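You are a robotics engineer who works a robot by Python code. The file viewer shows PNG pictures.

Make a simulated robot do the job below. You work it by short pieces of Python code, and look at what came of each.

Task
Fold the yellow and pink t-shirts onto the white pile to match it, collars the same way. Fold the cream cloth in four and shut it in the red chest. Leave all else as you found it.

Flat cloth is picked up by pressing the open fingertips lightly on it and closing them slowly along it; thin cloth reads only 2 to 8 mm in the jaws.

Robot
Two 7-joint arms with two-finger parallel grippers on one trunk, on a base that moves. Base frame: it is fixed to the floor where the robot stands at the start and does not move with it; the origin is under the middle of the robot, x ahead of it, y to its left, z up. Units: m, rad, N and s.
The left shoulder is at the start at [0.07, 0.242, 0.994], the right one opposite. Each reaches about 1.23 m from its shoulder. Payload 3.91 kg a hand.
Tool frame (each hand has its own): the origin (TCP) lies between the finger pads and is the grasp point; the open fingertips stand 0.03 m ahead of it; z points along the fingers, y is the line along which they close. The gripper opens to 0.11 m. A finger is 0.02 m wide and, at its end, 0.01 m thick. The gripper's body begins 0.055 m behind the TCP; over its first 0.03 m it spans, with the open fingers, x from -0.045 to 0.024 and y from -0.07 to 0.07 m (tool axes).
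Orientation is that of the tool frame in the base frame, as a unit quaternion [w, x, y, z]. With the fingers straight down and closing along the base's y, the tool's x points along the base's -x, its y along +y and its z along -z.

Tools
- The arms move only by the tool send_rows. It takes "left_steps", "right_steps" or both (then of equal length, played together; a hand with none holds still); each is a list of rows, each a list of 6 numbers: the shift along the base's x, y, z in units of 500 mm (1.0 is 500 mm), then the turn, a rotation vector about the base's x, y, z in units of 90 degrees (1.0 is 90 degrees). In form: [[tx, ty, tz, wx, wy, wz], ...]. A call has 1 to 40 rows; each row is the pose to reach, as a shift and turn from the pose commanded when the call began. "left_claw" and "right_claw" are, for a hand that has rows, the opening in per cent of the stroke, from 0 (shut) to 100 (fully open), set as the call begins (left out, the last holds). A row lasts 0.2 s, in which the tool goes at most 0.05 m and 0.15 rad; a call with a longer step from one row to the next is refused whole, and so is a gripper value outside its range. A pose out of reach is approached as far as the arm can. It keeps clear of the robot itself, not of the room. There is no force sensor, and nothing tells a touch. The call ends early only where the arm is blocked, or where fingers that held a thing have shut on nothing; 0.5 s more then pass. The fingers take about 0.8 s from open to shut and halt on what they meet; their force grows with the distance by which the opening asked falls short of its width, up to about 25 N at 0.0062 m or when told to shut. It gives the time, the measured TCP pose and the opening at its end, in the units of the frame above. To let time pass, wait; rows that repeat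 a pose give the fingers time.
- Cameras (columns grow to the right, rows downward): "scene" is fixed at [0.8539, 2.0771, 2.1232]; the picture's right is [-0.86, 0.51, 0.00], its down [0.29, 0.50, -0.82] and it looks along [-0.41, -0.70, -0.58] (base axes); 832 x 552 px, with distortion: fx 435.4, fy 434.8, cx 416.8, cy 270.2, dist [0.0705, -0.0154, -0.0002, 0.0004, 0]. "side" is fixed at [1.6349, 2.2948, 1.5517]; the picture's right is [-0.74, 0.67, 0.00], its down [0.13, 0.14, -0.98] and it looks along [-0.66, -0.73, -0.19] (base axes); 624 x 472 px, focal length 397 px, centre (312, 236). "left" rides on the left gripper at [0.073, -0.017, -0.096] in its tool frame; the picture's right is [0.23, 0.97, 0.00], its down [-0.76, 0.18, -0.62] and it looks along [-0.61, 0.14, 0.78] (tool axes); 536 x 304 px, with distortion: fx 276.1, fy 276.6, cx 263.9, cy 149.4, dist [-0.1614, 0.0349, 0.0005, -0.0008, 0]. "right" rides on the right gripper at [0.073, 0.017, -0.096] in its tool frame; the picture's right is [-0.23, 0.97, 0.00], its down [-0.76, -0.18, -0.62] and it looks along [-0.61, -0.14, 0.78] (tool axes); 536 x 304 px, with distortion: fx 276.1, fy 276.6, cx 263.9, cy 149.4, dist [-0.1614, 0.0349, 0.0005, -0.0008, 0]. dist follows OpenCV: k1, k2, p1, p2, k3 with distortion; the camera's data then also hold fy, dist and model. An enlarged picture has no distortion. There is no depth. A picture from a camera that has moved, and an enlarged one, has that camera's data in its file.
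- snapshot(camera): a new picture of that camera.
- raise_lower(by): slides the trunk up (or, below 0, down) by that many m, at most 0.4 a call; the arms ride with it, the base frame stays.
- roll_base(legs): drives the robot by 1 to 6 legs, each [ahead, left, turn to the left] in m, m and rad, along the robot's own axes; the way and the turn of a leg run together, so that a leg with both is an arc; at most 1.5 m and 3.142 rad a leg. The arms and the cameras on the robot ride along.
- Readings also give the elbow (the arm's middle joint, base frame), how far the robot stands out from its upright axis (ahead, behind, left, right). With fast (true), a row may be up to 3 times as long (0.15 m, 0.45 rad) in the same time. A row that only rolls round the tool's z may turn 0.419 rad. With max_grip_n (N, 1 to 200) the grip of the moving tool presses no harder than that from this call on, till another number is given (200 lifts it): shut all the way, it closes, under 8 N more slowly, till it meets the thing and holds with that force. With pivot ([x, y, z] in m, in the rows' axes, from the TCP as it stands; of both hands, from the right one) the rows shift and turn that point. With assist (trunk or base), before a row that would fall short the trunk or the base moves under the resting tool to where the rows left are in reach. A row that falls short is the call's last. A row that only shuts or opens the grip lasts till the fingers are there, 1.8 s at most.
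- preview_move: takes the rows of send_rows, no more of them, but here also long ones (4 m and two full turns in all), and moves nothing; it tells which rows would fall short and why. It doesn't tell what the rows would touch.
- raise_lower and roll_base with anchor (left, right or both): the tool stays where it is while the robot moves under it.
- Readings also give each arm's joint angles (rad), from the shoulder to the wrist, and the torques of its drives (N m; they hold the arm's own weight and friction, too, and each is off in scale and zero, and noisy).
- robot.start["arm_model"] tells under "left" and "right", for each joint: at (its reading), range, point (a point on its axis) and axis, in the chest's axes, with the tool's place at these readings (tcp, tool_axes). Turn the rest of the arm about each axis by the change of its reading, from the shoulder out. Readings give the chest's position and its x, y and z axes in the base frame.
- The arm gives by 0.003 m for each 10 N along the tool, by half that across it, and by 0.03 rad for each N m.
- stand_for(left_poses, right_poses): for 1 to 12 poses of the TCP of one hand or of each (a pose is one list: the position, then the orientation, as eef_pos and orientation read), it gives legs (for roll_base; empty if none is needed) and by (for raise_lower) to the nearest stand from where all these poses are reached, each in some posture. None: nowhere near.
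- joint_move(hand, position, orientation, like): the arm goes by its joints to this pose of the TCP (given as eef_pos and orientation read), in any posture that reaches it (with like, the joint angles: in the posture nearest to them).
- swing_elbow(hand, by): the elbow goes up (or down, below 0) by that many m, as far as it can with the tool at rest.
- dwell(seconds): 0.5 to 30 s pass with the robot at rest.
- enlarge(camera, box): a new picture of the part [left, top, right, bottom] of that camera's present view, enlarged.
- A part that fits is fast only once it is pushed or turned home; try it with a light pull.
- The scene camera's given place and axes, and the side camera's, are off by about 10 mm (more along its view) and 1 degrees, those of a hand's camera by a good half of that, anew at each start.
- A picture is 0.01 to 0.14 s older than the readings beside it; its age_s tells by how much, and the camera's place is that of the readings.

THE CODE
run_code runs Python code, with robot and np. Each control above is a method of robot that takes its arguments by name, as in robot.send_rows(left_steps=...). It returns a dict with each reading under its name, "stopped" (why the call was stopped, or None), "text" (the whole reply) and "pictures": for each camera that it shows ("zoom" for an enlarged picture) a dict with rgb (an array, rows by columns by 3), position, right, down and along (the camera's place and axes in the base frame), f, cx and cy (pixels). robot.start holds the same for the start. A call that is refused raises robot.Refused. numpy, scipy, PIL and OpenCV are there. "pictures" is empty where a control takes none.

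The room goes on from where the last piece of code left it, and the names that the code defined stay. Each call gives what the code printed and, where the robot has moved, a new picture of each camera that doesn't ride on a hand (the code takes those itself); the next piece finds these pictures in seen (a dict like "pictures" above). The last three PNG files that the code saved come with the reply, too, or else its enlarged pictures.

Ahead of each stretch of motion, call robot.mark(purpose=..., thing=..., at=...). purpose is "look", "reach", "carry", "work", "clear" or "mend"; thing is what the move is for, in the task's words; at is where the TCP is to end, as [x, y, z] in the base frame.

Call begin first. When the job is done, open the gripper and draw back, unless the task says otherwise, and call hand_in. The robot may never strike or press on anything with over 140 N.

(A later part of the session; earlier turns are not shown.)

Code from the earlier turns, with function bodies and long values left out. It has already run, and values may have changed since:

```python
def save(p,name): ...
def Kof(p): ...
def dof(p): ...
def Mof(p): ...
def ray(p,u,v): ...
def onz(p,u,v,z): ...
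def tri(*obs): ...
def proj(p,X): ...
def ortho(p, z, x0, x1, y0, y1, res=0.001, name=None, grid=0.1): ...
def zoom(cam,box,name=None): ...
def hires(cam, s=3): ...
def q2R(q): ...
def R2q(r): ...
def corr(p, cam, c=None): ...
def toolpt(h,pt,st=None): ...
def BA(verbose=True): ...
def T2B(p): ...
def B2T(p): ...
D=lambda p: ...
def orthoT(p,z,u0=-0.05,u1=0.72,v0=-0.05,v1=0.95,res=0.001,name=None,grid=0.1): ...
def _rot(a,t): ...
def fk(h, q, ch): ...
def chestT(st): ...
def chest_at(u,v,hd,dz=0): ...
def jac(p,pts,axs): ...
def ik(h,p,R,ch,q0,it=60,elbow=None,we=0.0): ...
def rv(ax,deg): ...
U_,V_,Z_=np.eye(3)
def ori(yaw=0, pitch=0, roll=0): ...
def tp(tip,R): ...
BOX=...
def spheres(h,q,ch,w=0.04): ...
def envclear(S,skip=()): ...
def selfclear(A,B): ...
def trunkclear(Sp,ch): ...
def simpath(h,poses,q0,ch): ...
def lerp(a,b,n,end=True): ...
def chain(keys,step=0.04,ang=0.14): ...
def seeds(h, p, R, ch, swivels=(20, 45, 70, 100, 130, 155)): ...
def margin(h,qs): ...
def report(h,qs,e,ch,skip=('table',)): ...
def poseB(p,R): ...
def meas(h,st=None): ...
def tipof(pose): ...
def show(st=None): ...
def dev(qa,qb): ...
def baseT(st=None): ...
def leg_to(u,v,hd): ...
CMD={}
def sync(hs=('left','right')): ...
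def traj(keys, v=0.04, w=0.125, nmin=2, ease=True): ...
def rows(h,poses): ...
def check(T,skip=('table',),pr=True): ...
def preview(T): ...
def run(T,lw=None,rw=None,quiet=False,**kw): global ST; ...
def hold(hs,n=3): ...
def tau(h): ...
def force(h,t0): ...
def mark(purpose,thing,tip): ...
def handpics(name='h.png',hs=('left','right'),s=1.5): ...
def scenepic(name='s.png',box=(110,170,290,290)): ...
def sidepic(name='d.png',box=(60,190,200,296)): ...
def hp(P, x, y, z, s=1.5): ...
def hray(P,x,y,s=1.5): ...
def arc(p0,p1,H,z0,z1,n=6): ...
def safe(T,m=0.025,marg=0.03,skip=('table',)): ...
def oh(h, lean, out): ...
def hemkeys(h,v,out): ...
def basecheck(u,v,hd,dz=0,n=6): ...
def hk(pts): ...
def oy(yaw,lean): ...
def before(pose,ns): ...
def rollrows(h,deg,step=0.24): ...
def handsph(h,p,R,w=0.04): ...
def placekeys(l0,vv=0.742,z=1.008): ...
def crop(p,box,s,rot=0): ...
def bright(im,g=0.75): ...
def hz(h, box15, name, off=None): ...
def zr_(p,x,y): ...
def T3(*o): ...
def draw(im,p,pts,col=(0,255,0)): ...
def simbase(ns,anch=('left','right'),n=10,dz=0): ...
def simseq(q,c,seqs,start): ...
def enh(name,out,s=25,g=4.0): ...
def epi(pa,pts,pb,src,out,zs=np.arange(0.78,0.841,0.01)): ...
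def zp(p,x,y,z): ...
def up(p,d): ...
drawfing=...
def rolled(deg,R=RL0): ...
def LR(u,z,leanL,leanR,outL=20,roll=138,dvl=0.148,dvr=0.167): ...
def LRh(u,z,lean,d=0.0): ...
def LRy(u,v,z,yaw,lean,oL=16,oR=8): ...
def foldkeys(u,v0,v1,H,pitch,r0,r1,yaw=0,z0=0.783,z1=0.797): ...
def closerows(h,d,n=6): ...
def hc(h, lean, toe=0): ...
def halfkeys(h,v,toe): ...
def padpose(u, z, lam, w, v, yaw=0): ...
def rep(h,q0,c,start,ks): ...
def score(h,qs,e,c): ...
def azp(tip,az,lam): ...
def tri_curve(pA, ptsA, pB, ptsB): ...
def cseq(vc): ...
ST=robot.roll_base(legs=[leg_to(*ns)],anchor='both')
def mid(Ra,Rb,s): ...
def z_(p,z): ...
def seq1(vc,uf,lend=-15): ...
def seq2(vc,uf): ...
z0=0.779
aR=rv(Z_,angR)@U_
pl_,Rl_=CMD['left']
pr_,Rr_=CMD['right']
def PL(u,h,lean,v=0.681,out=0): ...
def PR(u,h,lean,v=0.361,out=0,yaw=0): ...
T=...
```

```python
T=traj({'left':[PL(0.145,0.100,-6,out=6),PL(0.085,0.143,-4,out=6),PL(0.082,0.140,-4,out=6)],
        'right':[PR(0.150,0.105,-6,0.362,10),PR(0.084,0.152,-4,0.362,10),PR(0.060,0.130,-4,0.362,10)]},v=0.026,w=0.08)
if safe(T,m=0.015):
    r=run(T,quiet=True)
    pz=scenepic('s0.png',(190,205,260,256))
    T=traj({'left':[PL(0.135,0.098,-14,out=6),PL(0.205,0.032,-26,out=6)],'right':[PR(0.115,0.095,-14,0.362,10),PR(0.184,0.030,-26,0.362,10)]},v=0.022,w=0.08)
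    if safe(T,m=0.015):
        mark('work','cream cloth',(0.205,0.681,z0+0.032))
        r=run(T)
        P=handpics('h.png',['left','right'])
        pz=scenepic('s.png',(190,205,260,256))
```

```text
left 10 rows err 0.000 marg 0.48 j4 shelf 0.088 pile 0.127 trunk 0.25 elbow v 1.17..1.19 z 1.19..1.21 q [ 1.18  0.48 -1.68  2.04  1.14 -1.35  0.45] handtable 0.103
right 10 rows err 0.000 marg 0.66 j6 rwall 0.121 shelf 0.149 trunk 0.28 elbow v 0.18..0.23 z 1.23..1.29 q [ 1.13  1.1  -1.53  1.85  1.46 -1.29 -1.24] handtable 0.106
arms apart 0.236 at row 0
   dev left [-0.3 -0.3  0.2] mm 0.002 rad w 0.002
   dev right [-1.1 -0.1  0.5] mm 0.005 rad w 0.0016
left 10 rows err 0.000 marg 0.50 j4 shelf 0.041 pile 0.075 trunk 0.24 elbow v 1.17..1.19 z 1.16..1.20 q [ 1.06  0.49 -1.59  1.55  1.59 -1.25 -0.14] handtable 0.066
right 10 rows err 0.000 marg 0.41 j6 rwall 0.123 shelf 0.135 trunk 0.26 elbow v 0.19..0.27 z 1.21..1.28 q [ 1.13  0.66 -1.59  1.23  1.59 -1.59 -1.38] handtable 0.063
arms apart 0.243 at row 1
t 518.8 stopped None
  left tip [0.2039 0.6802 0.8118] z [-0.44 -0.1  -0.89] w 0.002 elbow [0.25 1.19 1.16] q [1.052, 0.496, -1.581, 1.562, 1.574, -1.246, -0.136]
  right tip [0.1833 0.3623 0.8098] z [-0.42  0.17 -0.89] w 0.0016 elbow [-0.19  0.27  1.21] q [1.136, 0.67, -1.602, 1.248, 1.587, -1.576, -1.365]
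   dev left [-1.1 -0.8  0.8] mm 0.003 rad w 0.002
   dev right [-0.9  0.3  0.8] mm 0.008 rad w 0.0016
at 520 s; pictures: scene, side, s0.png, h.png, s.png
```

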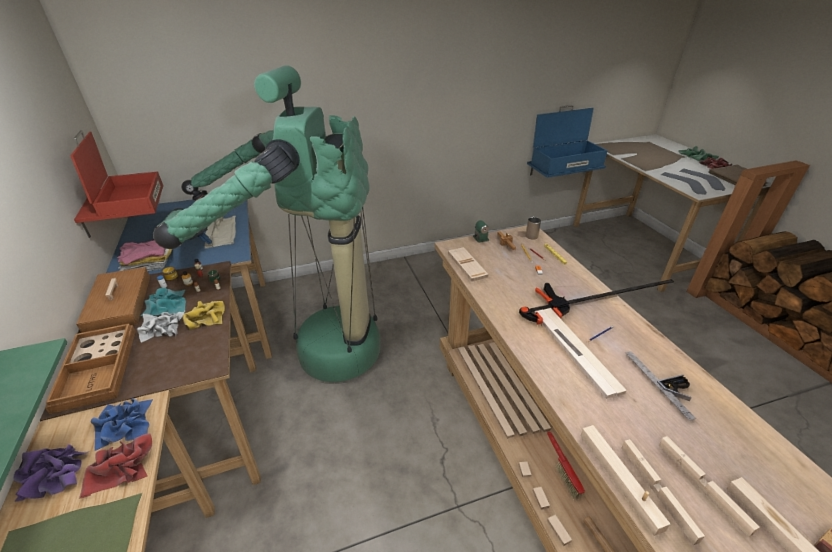

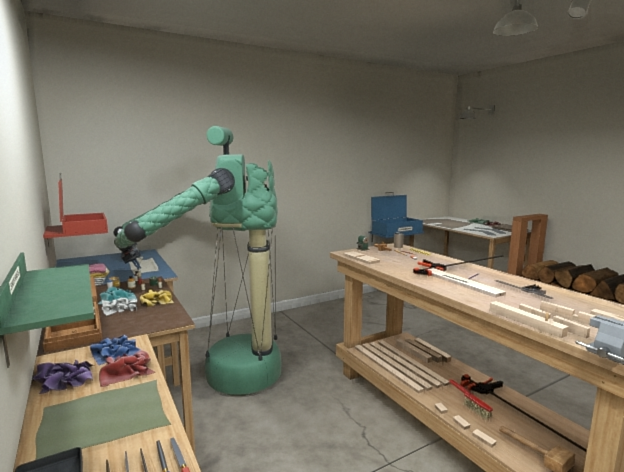

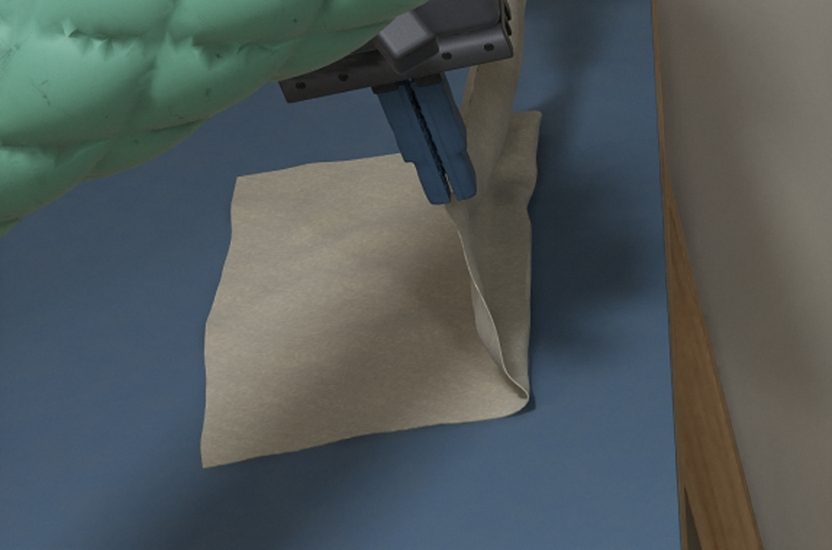

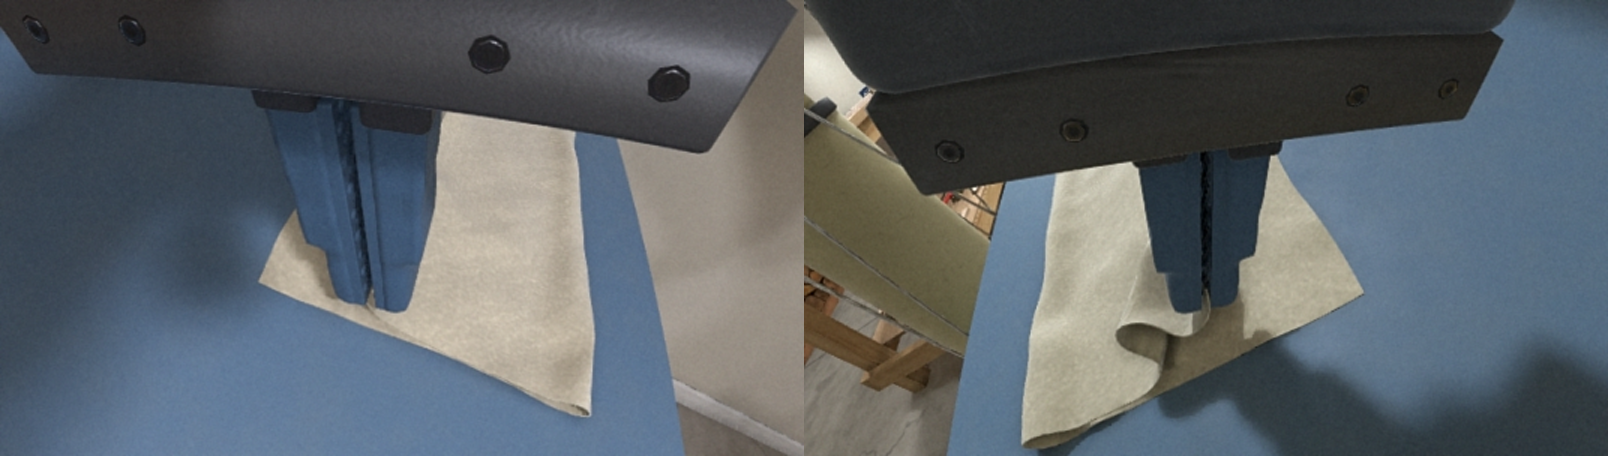

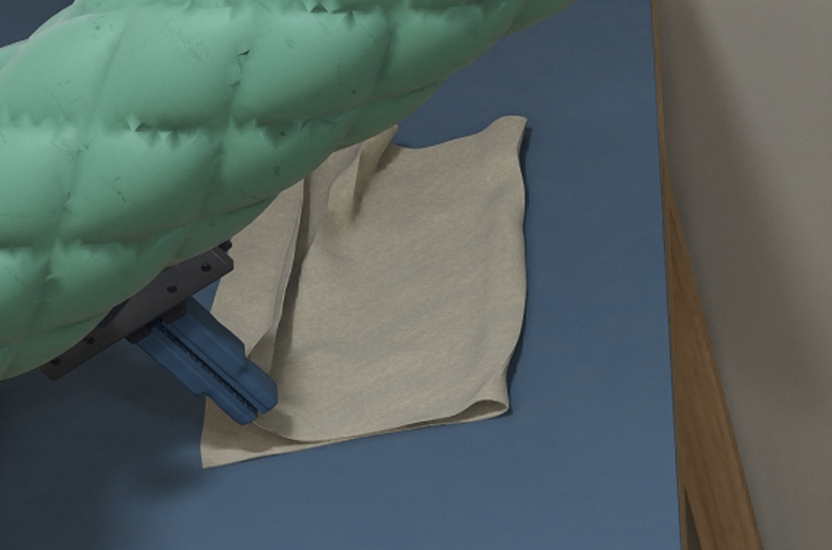

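```python
print('FL',hp(P,259,282,0.779),'FR',hp(P,1364,293,0.779),'foldL',hp(P,591,415,0.786),'foldR',hp(P,1022,443,0.789))
print('mid fold',hp(P,1045,280,0.785),hp(P,578,180,0.785))
pr=hz('right',(1000,220,1380,456),'z2.png')
pl=hz('left',(240,220,620,440),'z1.png')
```

```text
FL [0.2379 0.6813 0.779 ] FR [0.2374 0.3458 0.779 ] foldL [0.0829 0.6772 0.786 ] foldR [0.0718 0.3465 0.789 ]
mid fold [0.077  0.4514 0.785 ] [0.0765 0.496  0.785 ]
at 520 s; pictures: z2.png, z1.png
```

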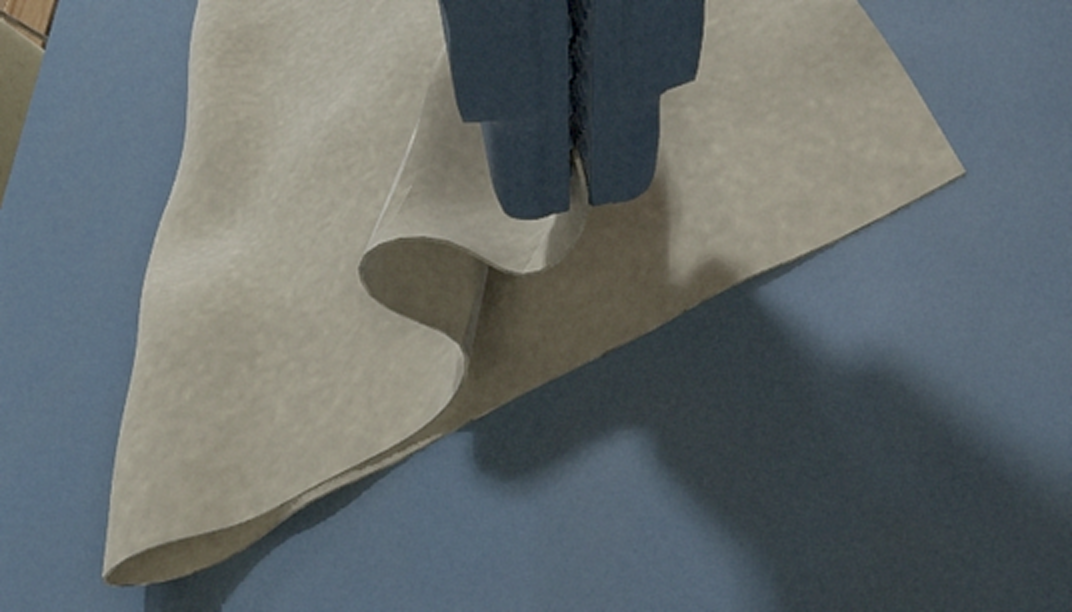

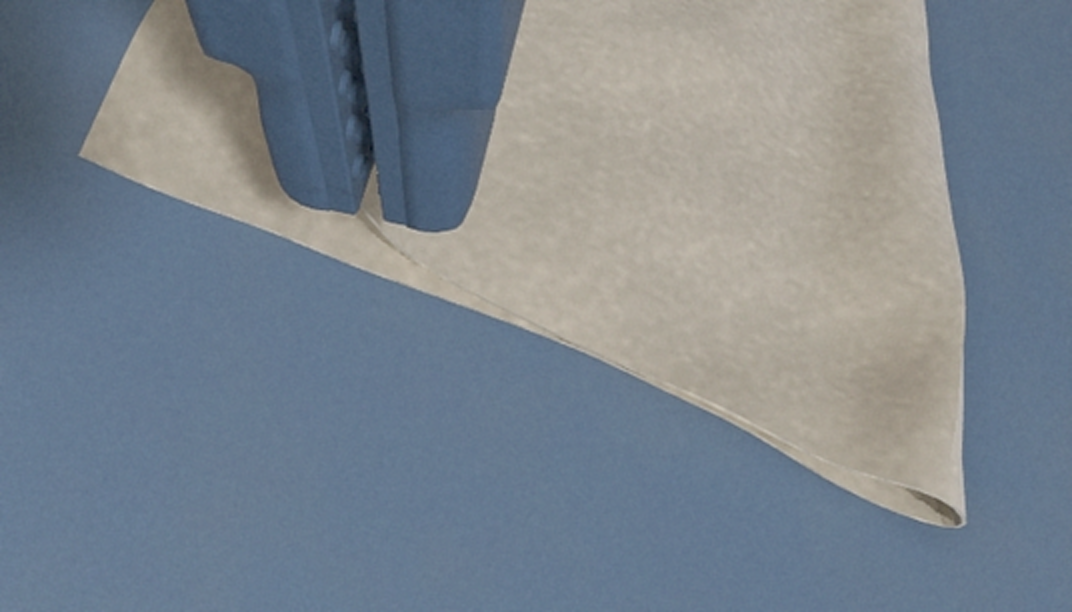

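```python
T=traj({'left':[PL(0.222,0.013,-32,0.682,out=6)],'right':[PR(0.224,0.014,-34,0.359,10)]},v=0.01,w=0.08)
if safe(T,m=0.015):
    r=run(T)
    P=handpics('h.png',['left','right'])
    pz=scenepic('s.png',(190,205,260,256))
    psd=sidepic('d.png',(120,245,175,286))
```

```text
left 7 rows err 0.000 marg 0.72 j6 shelf 0.032 pile 0.043 trunk 0.23 elbow v 1.17..1.18 z 1.14..1.15 q [ 1.02  0.47 -1.55  1.44  1.69 -1.29 -0.26] handtable 0.043
right 7 rows err 0.000 marg 0.29 j6 shelf 0.128 rwall 0.209 trunk 0.25 elbow v 0.27..0.32 z 1.19..1.21 q [ 1.14  0.5  -1.63  0.95  1.63 -1.71 -1.47] handtable 0.042
arms apart 0.243 at row 0
t 521.8 stopped None
  left tip [0.2216 0.6814 0.7928] z [-0.52 -0.11 -0.84] w 0.002 elbow [0.24 1.18 1.14] q [1.018, 0.473, -1.545, 1.445, 1.679, -1.286, -0.257]
  right tip [0.2239 0.359  0.7936] z [-0.55  0.18 -0.82] w 0.0016 elbow [-0.12  0.32  1.2 ] q [1.14, 0.504, -1.614, 0.962, 1.614, -1.712, -1.464]
   dev left [-0.4 -0.5  0.8] mm 0.005 rad w 0.002
   dev right [-0.2 -0.1  0.6] mm 0.005 rad w 0.0016
at 522 s; pictures: scene, side, h.png, s.png, d.png
```

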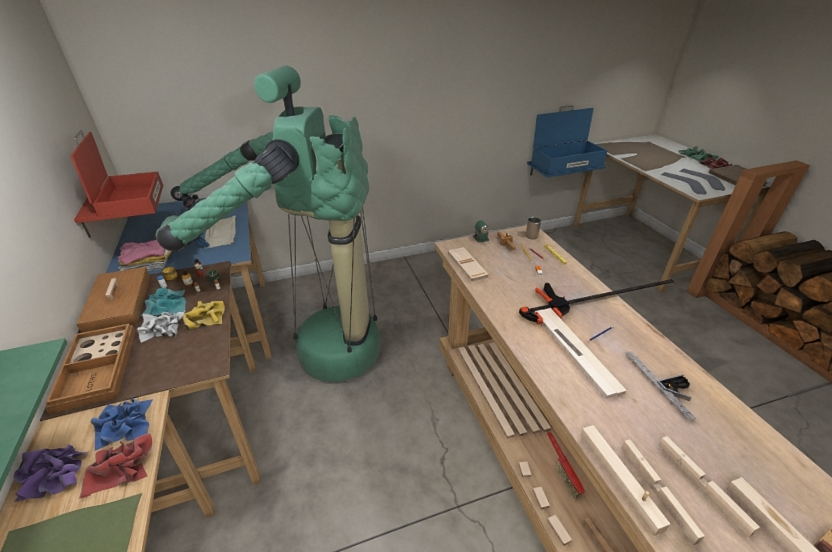

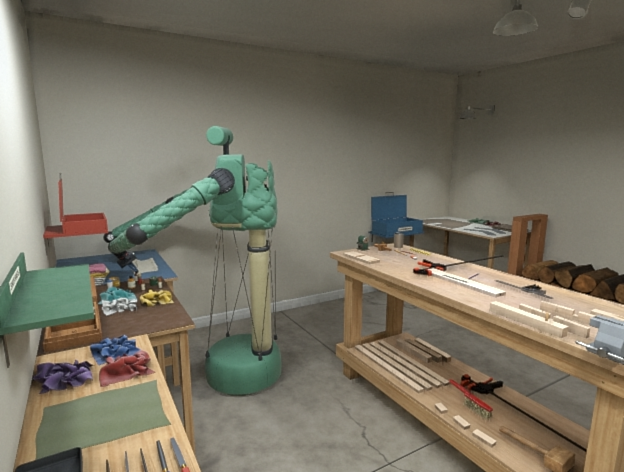

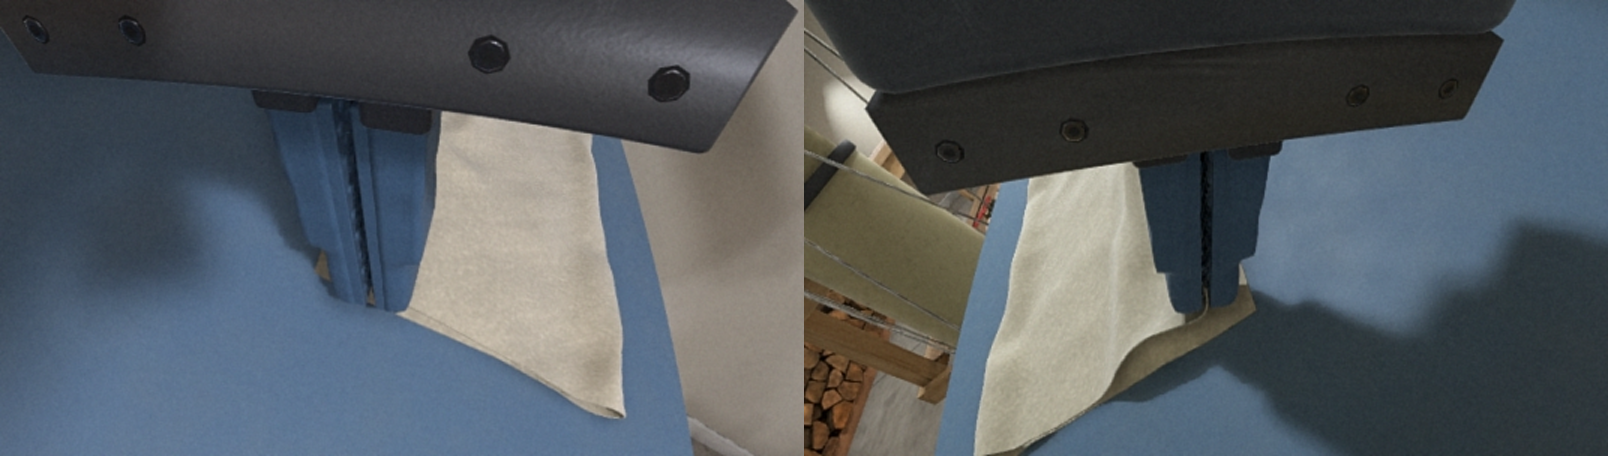

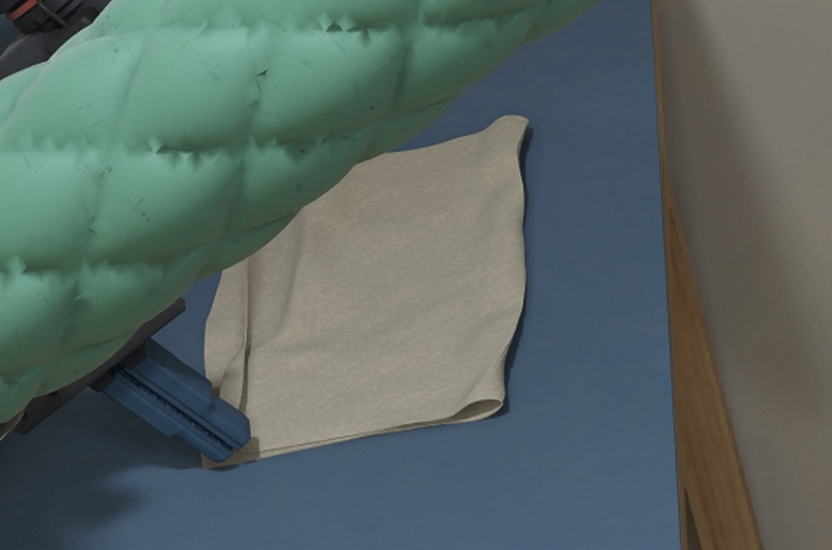

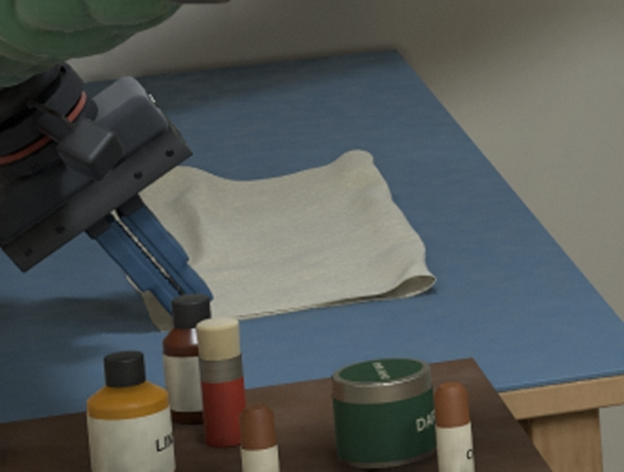

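```python
mark('clear','cream cloth',(0.245,0.682,z0+0.05))
T=traj({'left':[PL(0.226,0.020,-31,0.682,6),PL(0.240,0.024,-26,0.682,6),PL(0.250,0.050,-14,0.678,4)],
        'right':[PR(0.228,0.021,-33,0.359,10),PR(0.244,0.025,-30,0.359,10),PR(0.252,0.052,-20,0.362,8)]},v=0.012,w=0.1,nmin=6)
if safe(T,m=0.012):
    r=run(T,lw=0.03,rw=0.03)
    P=handpics('h.png',['left','right'])
    pz=scenepic('s.png',(190,205,260,256))
```

```text
left 7 rows err 0.000 marg 0.71 j6 shelf 0.019 pile 0.038 trunk 0.23 elbow v 1.18..1.18 z 1.14..1.18 q [ 1.13  0.49 -1.62  1.58  1.41 -1.26 -0.06] handtable 0.048
right 7 rows err 0.000 marg 0.29 j6 shelf 0.097 rwall 0.224 trunk 0.25 elbow v 0.29..0.32 z 1.19..1.22 q [ 1.17  0.59 -1.58  1.15  1.55 -1.55 -1.41] handtable 0.047
arms apart 0.233 at row 6
t 523.7 stopped None
  left tip [0.2499 0.678  0.8292] z [-0.24 -0.07 -0.97] w 0.0299 elbow [0.26 1.18 1.19] q [1.127, 0.492, -1.627, 1.588, 1.41, -1.255, -0.058]
  right tip [0.2518 0.3624 0.8315] z [-0.34  0.14 -0.93] w 0.0295 elbow [-0.15  0.29  1.22] q [1.178, 0.599, -1.587, 1.161, 1.555, -1.538, -1.405]
   dev left [-0.1 -0.1  0.2] mm 0.004 rad w 0.0299
   dev right [-0.2  0.3  0.5] mm 0.005 rad w 0.0295
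at 524 s; pictures: scene, side, h.png, s.png
```

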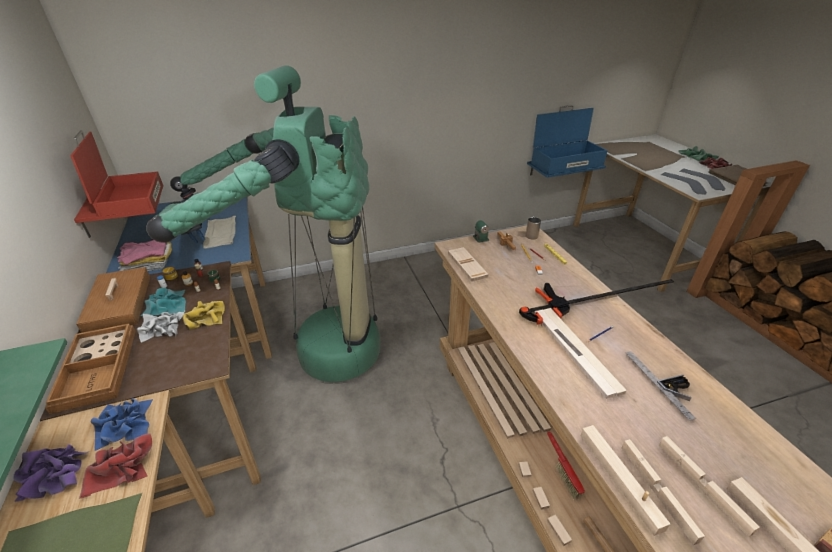

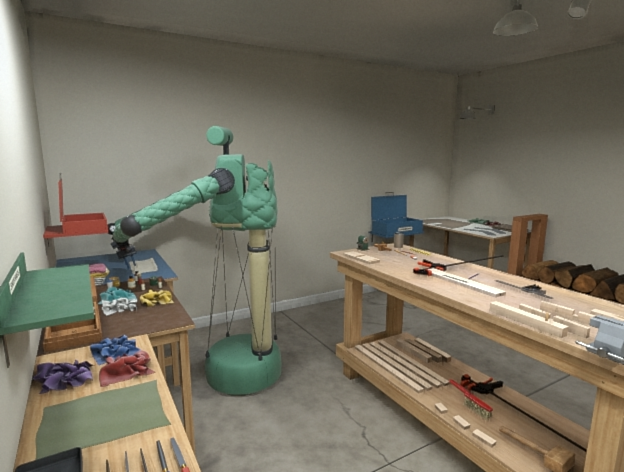

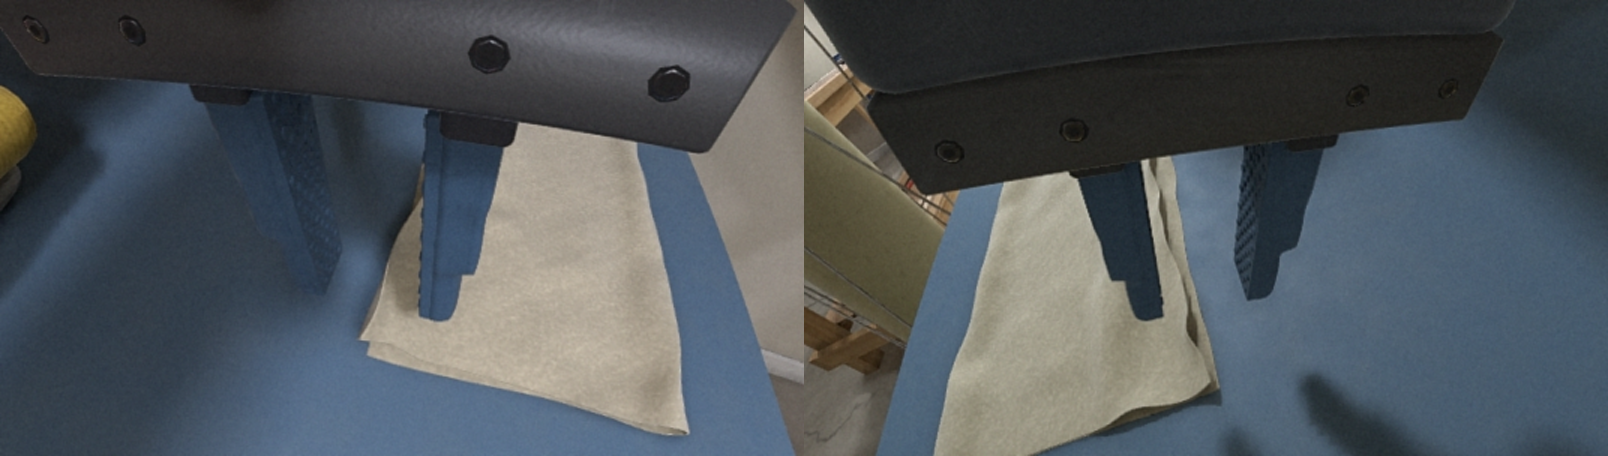

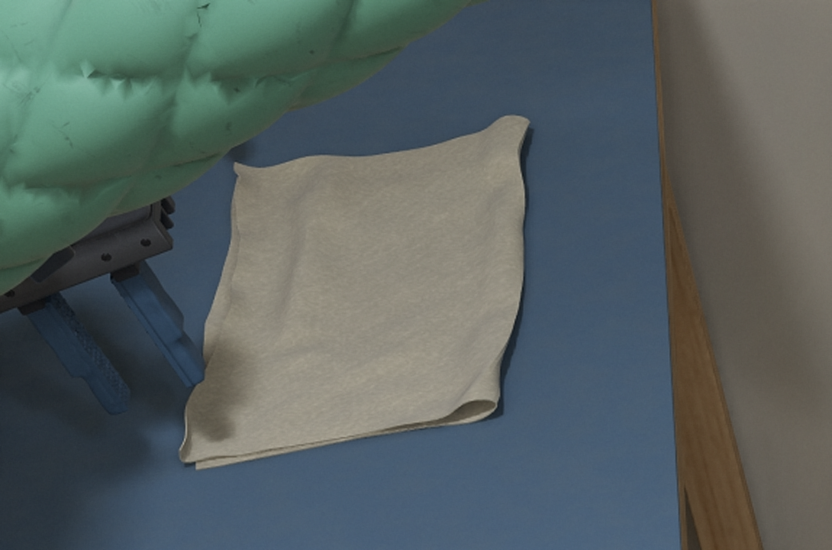

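```python
print('L',hp(P,367,355,0.779),hp(P,360,339,0.783),hp(P,688,434,0.786),'R',hp(P,1220,389,0.779),hp(P,1209,378,0.787))
orthoT(pz,0.781,0.02,0.30,0.30,0.72,0.0005,'o.png',0.02)
BOX.pop('shelf',None)
BOX['shelf']=([0.37,0.468,1.079],[0.70,0.815,1.119])
BOX['cfront']=([0.373,0.47,1.1],[0.387,0.81,1.173]); BOX['cback']=([0.586,0.47,1.1],[0.60,0.81,1.173])
BOX['cright']=([0.373,0.47,1.1],[0.60,0.484,1.173]); BOX['cleft']=([0.373,0.796,1.1],[0.60,0.81,1.173])
vm=0.5125; uN=0.097; uF=0.222; hs=(uF-uN)/2
RN=ori(0,15); RF=ori(-180,3)
def pair(cen,yaw,lean=0):
    # both hands as one rigid frame: centre of the two tips, yaw about z, lean (fingers forward) about v
    Q=rv(V_,-lean)@rv(Z_,yaw); cen=np.array(cen,float)
    return {'left':tp(cen+Q@(hs*U_),Q@RF),'right':tp(cen-Q@(hs*U_),Q@RN)}
um=(uN+uF)/2; vch=0.64
def chestseq():
    Ks=[pair((um,vm,0.82),0),pair((um,vm,0.782),0),pair((um,vm,0.95),0),pair((0.18,0.57,1.15),45,5),pair((0.25,vch,1.34),90,18),pair((0.45,vch,1.345),90,30),pair((0.555,vch,1.28),90,36),pair((0.50,vch,1.21),90,32),pair((0.435,vch,1.135),90,25),pair((0.42,vch,1.22),90,25)]
    S={h:[k[h] for k in Ks] for h in('left','right')}
    S['left']=[tp((0.235,0.60,0.84),ori(-135,2))]+S['left']; S['right']=[tp((0.17,0.43,0.85),ori(45,8))]+S['right']
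    return S
c=chestT(ST); q0={h:np.array(ST[h+'_joint angles']) for h in('left','right')}
S=chestseq(); st=dict(CMD); q=dict(q0)
for i in range(len(S['left'])):
    print(i); q=simseq(q,c,{h:[S[h][i]] for h in S},st); st={h:S[h][i] for h in S}
```

```text
L [0.2422 0.6813 0.779 ] [0.2471 0.6773 0.783 ] [0.0864 0.6778 0.786 ] R [0.2363 0.3459 0.779 ] [0.2347 0.349  0.787 ]
0
   left err 0.000 marg 0.73 j2 shelf 0.026 cfront 0.033 trunk 0.23 elbow v 1.08..1.17 z 1.18..1.21 q [ 1.22  0.33 -1.75  1.55  1.25 -1.26 -0.64]
   right err 0.000 marg 0.47 j6 shelf 0.102 cfront 0.112 trunk 0.26 elbow v 0.22..0.29 z 1.22..1.23 q [ 1.08  0.89 -1.54  1.74  1.24 -1.14 -0.31]
   apart 0.089
1
   left err 0.000 marg 0.54 j2 shelf 0.060 cfront 0.062 trunk 0.21 elbow v 0.98..1.08 z 1.21..1.21 q [ 1.24  0.14 -1.8   1.32  1.35 -1.23 -1.47]
   right err 0.000 marg 0.51 j4 rwall 0.153 shelf 0.182 trunk 0.28 elbow v 0.22..0.22 z 1.18..1.23 q [ 0.87  0.93 -1.48  2.    0.79 -1.12  0.77]
   apart 0.053
2
   left err 0.000 marg 0.52 j2 cfront 0.070 cleft 0.070 trunk 0.20 elbow v 0.98..0.98 z 1.19..1.21 q [ 1.2   0.12 -1.81  1.26  1.33 -1.2  -1.5 ]
   right err 0.000 marg 0.51 j4 rwall 0.162 shelf 0.282 trunk 0.27 elbow v 0.22..0.23 z 1.16..1.18 q [ 0.84  0.91 -1.5   1.94  0.76 -1.08  0.77]
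   apart 0.053
3
   left err 0.000 marg 0.52 j2 shelf 0.035 cfront 0.038 trunk 0.20 elbow v 0.98..1.00 z 1.19..1.28 q [ 1.36  0.18 -1.73  1.47  1.43 -1.35 -1.41]
   right err 0.000 marg 0.36 j4 rwall 0.140 shelf 0.249 trunk 0.27 elbow v 0.20..0.23 z 1.16..1.23 q [ 1.    0.99 -1.41  2.16  0.95 -1.28  0.78]
   apart 0.053
4
   left err 0.000 marg 0.49 j6 shelf 0.035 cfront 0.038 trunk 0.23 elbow v 1.00..1.11 z 1.28..1.39 q [ 1.56  0.41 -1.6   1.84  1.48 -1.52 -0.51]
   right err 0.000 marg 0.32 j4 rwall 0.123 cfront 0.218 trunk 0.29 elbow v 0.19..0.20 z 1.23..1.32 q [ 1.28  1.01 -1.32  2.17  1.4  -1.33 -0.07]
   apart 0.053
5
   left err 0.000 marg 0.31 j6 cfront 0.123 shelf 0.147 trunk 0.26 elbow v 1.11..1.20 z 1.39..1.50 q [ 1.78  0.56 -1.5   2.02  1.48 -1.7   0.28]
   right err 0.000 marg 0.34 j4 rwall 0.123 cfront 0.201 trunk 0.29 elbow v 0.19..0.22 z 1.32..1.39 q [ 1.51  0.77 -1.21  1.93  1.63 -1.47 -0.86]
   apart 0.053
6
   left err 0.000 marg 0.31 j6 lid 0.122 cfront 0.195 trunk 0.27 elbow v 1.20..1.21 z 1.49..1.50 q [ 1.77  0.59 -1.58  1.74  1.23 -1.58 -0.03]
   right err 0.000 marg 0.53 j6 lid 0.121 rwall 0.160 trunk 0.27 elbow v 0.22..0.29 z 1.38..1.39 q [ 1.51  0.52 -1.23  1.53  1.46 -1.3  -1.07]
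   apart 0.053
7
   left err 0.000 marg 0.42 j6 lid 0.024 bwall 0.139 trunk 0.28 elbow v 1.20..1.21 z 1.46..1.49 q [ 1.7   0.57 -1.65  1.57  1.06 -1.42 -0.12]
   right err 0.000 marg 0.71 j6 lid 0.023 bwall 0.138 trunk 0.25 elbow v 0.29..0.35 z 1.35..1.38 q [ 1.45  0.39 -1.25  1.29  1.37 -1.12 -1.21]
   apart 0.053
8
   left err 0.000 marg 0.58 j6 lid 0.024 cfront 0.080 trunk 0.28 elbow v 1.20..1.21 z 1.43..1.46 q [ 1.64  0.59 -1.67  1.68  1.06 -1.43 -0.02]
   right err 0.000 marg 0.79 j2 lid 0.023 cfront 0.079 trunk 0.25 elbow v 0.32..0.35 z 1.32..1.35 q [ 1.38  0.47 -1.29  1.43  1.35 -1.12 -1.14]
   apart 0.053
9
   left err 0.000 marg 0.58 j6 cfront -0.011 shelf 0.043 trunk 0.28 elbow v 1.21..1.21 z 1.39..1.43 q [ 1.56  0.59 -1.68  1.76  1.1  -1.43  0.06]
   right err 0.000 marg 0.84 j6 cfront -0.011 cright 0.035 trunk 0.26 elbow v 0.29..0.32 z 1.29..1.32 q [ 1.32  0.55 -1.33  1.55  1.36 -1.16 -1.08]
   apart 0.053
10
   left err 0.000 marg 0.50 j6 cfront -0.011 shelf 0.043 trunk 0.28 elbow v 1.21..1.21 z 1.39..1.43 q [ 1.65  0.6  -1.63  1.8   1.18 -1.51  0.05]
   right err 0.000 marg 0.76 j6 cfront -0.011 cright 0.035 trunk 0.27 elbow v 0.28..0.29 z 1.29..1.33 q [ 1.39  0.57 -1.29  1.6   1.41 -1.25 -1.05]
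   apart 0.053
at 524 s; pictures: o.png
```

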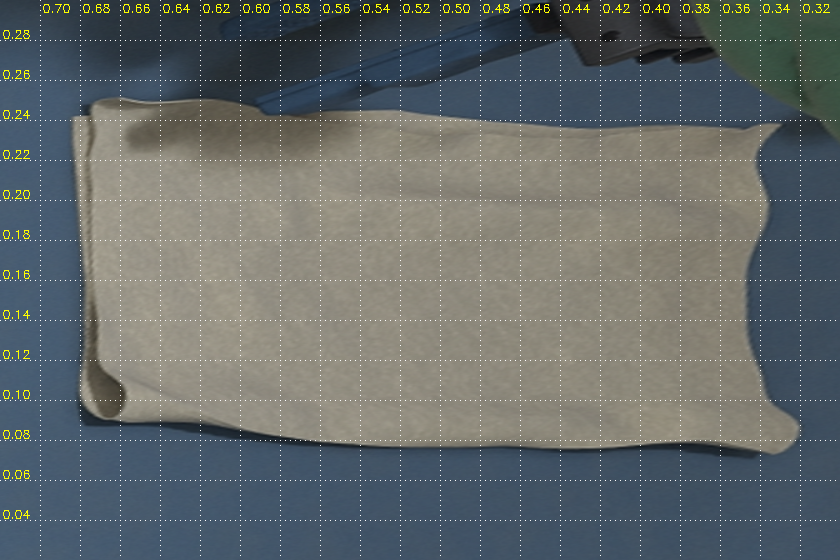

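```python
vm=0.5130; uN=0.100; uF=0.223; hs=(uF-uN)/2; um=(uN+uF)/2
k0=pair((um,vm,0.812),0)
T=traj({'left':[tp((0.238,0.61,0.838),ori(-135,2)),k0['left']],'right':[tp((0.16,0.42,0.845),ori(45,8)),k0['right']]},v=0.035,w=0.135)
if safe(T,m=0.015):
    mark('reach','cream cloth',(uF,vm,0.782))
    r=run(T,lw=0.052,rw=0.052)
    P=handpics('h.png',['left','right'])
    drawfing(P,pair((um,vm,0.782),0),{'left':0.052,'right':0.052},'h.png')
    tl0=tau('left'); tr0=tau('right')
```

```text
left 15 rows err 0.000 marg 0.54 j2 shelf 0.029 cfront 0.035 trunk 0.21 elbow v 0.98..1.17 z 1.19..1.22 q [ 1.23  0.14 -1.8   1.32  1.35 -1.23 -1.47] handtable 0.076
right 15 rows err 0.000 marg 0.49 j6 shelf 0.102 cfront 0.111 trunk 0.26 elbow v 0.21..0.28 z 1.17..1.23 q [ 0.87  0.92 -1.48  2.    0.79 -1.13  0.78] handtable 0.074
arms apart 0.048 at row 12
t 527.0 stopped None
  left tip [0.2225 0.5122 0.8124] z [-0.06  0.   -1.  ] w 0.0518 elbow [0.24 0.99 1.22] q [1.232, 0.141, -1.796, 1.321, 1.347, -1.223, -1.477]
  right tip [0.099  0.5135 0.8128] z [ 0.26 -0.   -0.97] w 0.0517 elbow [-0.35  0.23  1.17] q [0.871, 0.918, -1.485, 1.997, 0.78, -1.133, 0.785]
   dev left [-0.3 -0.9  0.4] mm 0.005 rad w 0.0518
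   dev right [-0.9  0.5  0.8] mm 0.004 rad w 0.0517
at 527 s; pictures: scene, side, h.png
```

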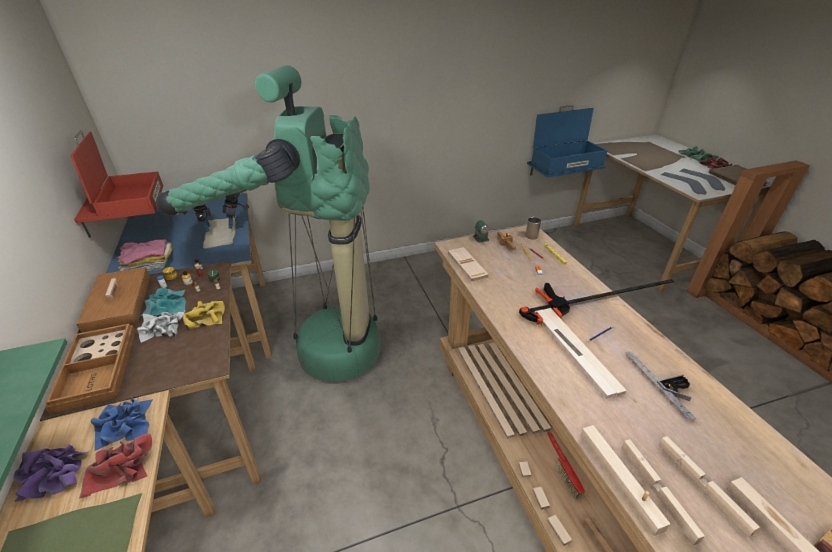

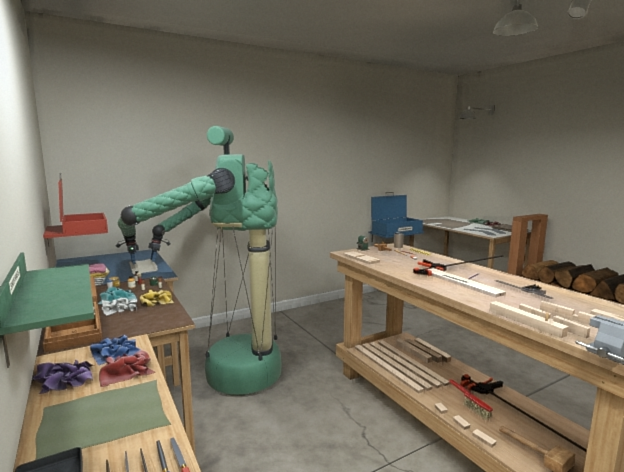

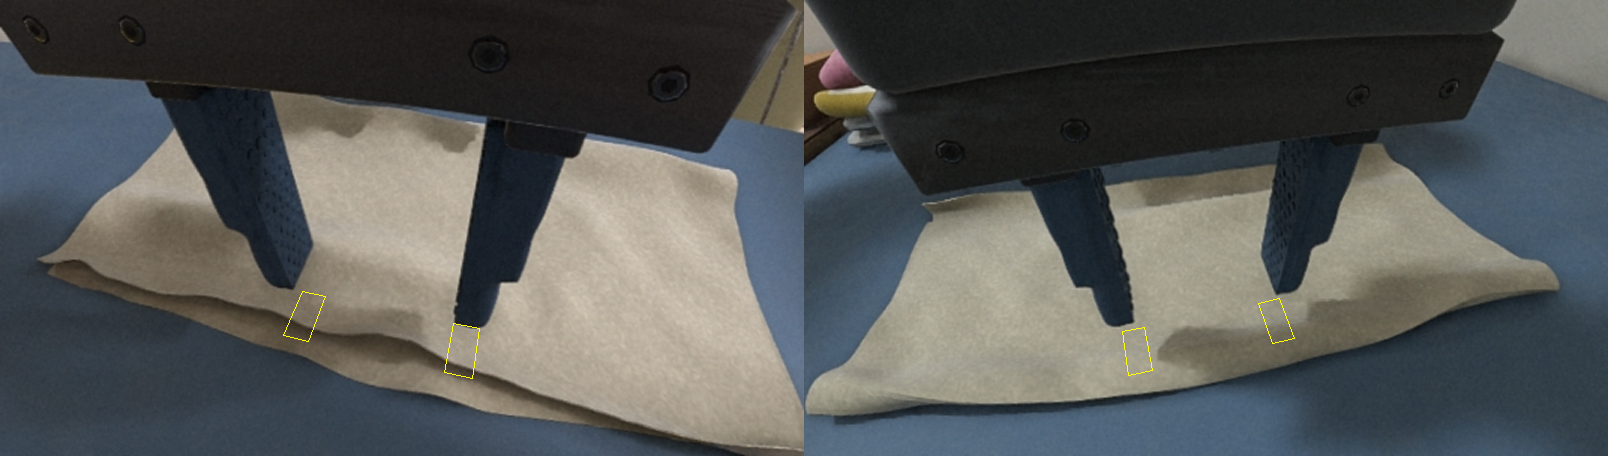

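```python
print('ends',hp(P,48,273,0.779),hp(P,808,414,0.784),hp(P,1558,289,0.784),hp(P,737,180,0.785))
uF=0.220; hs=(uF-uN)/2; um=(uN+uF)/2
T=traj({'left':[tp((uF,vm,0.792),RF),tp((uF,vm,0.7808),RF)],'right':[tp((uN,vm,0.793),RN),tp((uN,vm,0.7822),RN)]},v=0.011,nmin=4)
if safe(T,m=0.015):
    r=run(T,quiet=True); print(force('left',tl0),force('right',tr0))
    P=handpics('h.png',['left','right'])
```

```text
ends [0.2344 0.3501 0.779 ] [0.0943 0.6879 0.784 ] [0.0728 0.342  0.784 ] [0.0894 0.6899 0.785 ]
left 5 rows err 0.000 marg 0.53 j2 cfront 0.073 cleft 0.073 trunk 0.20 elbow v 0.98..0.98 z 1.20..1.21 q [ 1.2   0.12 -1.81  1.28  1.33 -1.2  -1.49] handtable 0.045
right 5 rows err 0.000 marg 0.53 j4 rwall 0.164 shelf 0.283 trunk 0.27 elbow v 0.23..0.23 z 1.16..1.17 q [ 0.85  0.9  -1.5   1.95  0.76 -1.09  0.78] handtable 0.044
arms apart 0.047 at row 2
   dev left [ 0.  -0.5  1.4] mm 0.003 rad w 0.0518
   dev right [-0.7  0.3  1.8] mm 0.003 rad w 0.0517
[0.3285 0.1157 5.9403] [-1.7783 -0.9355  3.8694]
at 529 s; pictures: scene, side, h.png
```

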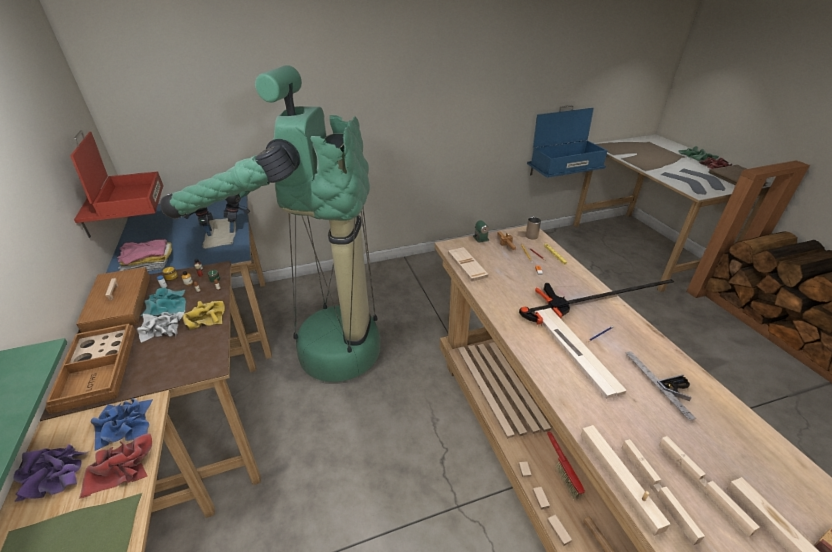

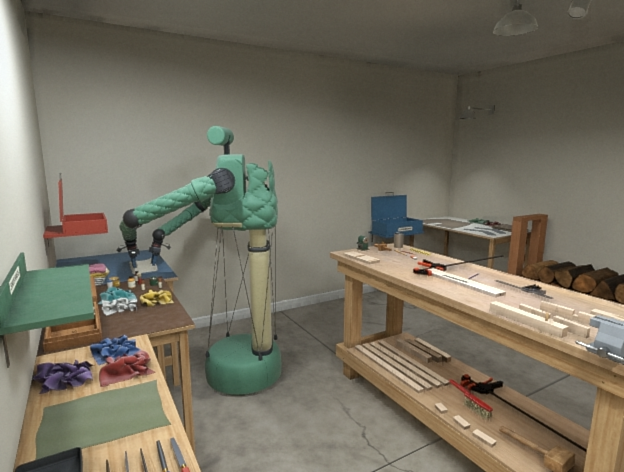

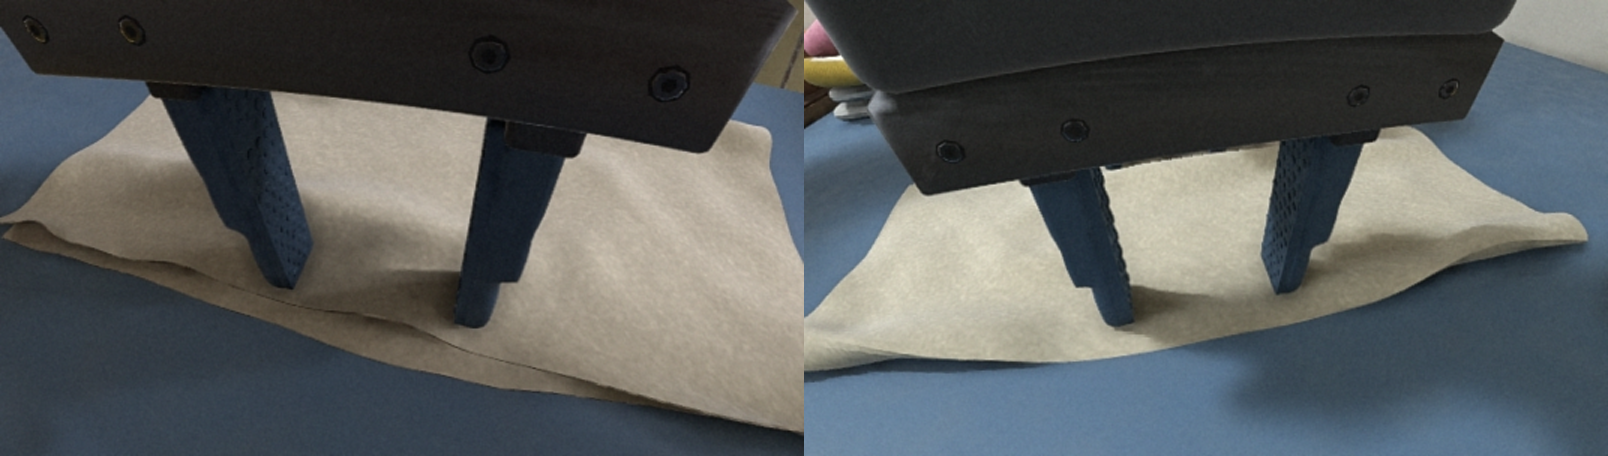

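```python
pl_,Rl_=CMD['left']; pr_,Rr_=CMD['right']
for k,w_ in enumerate([0.042,0.031]):
    r=run({'left':[(pl_,Rl_)],'right':[(pr_-0.0003*Z_,Rr_)]},lw=w_,rw=w_,quiet=True)
print(force('left',tl0),force('right',tr0))
P=handpics('h.png',['left','right'])
pl=hz('left',(200,220,540,420),'z1.png')
```

```text
dev left [ 0.1 -0.7  1.4] mm 0.002 rad w 0.0421
   dev right [-0.6  0.3  2.1] mm 0.004 rad w 0.0418
   dev left [-0.2 -0.6  1.5] mm 0.003 rad w 0.0297
   dev right [-0.9  0.2  2.1] mm 0.004 rad w 0.0293
[-0.4827  0.9297  7.4795] [ 0.5401 -1.0453  4.0934]
at 530 s; pictures: scene, side, h.png, z1.png
```

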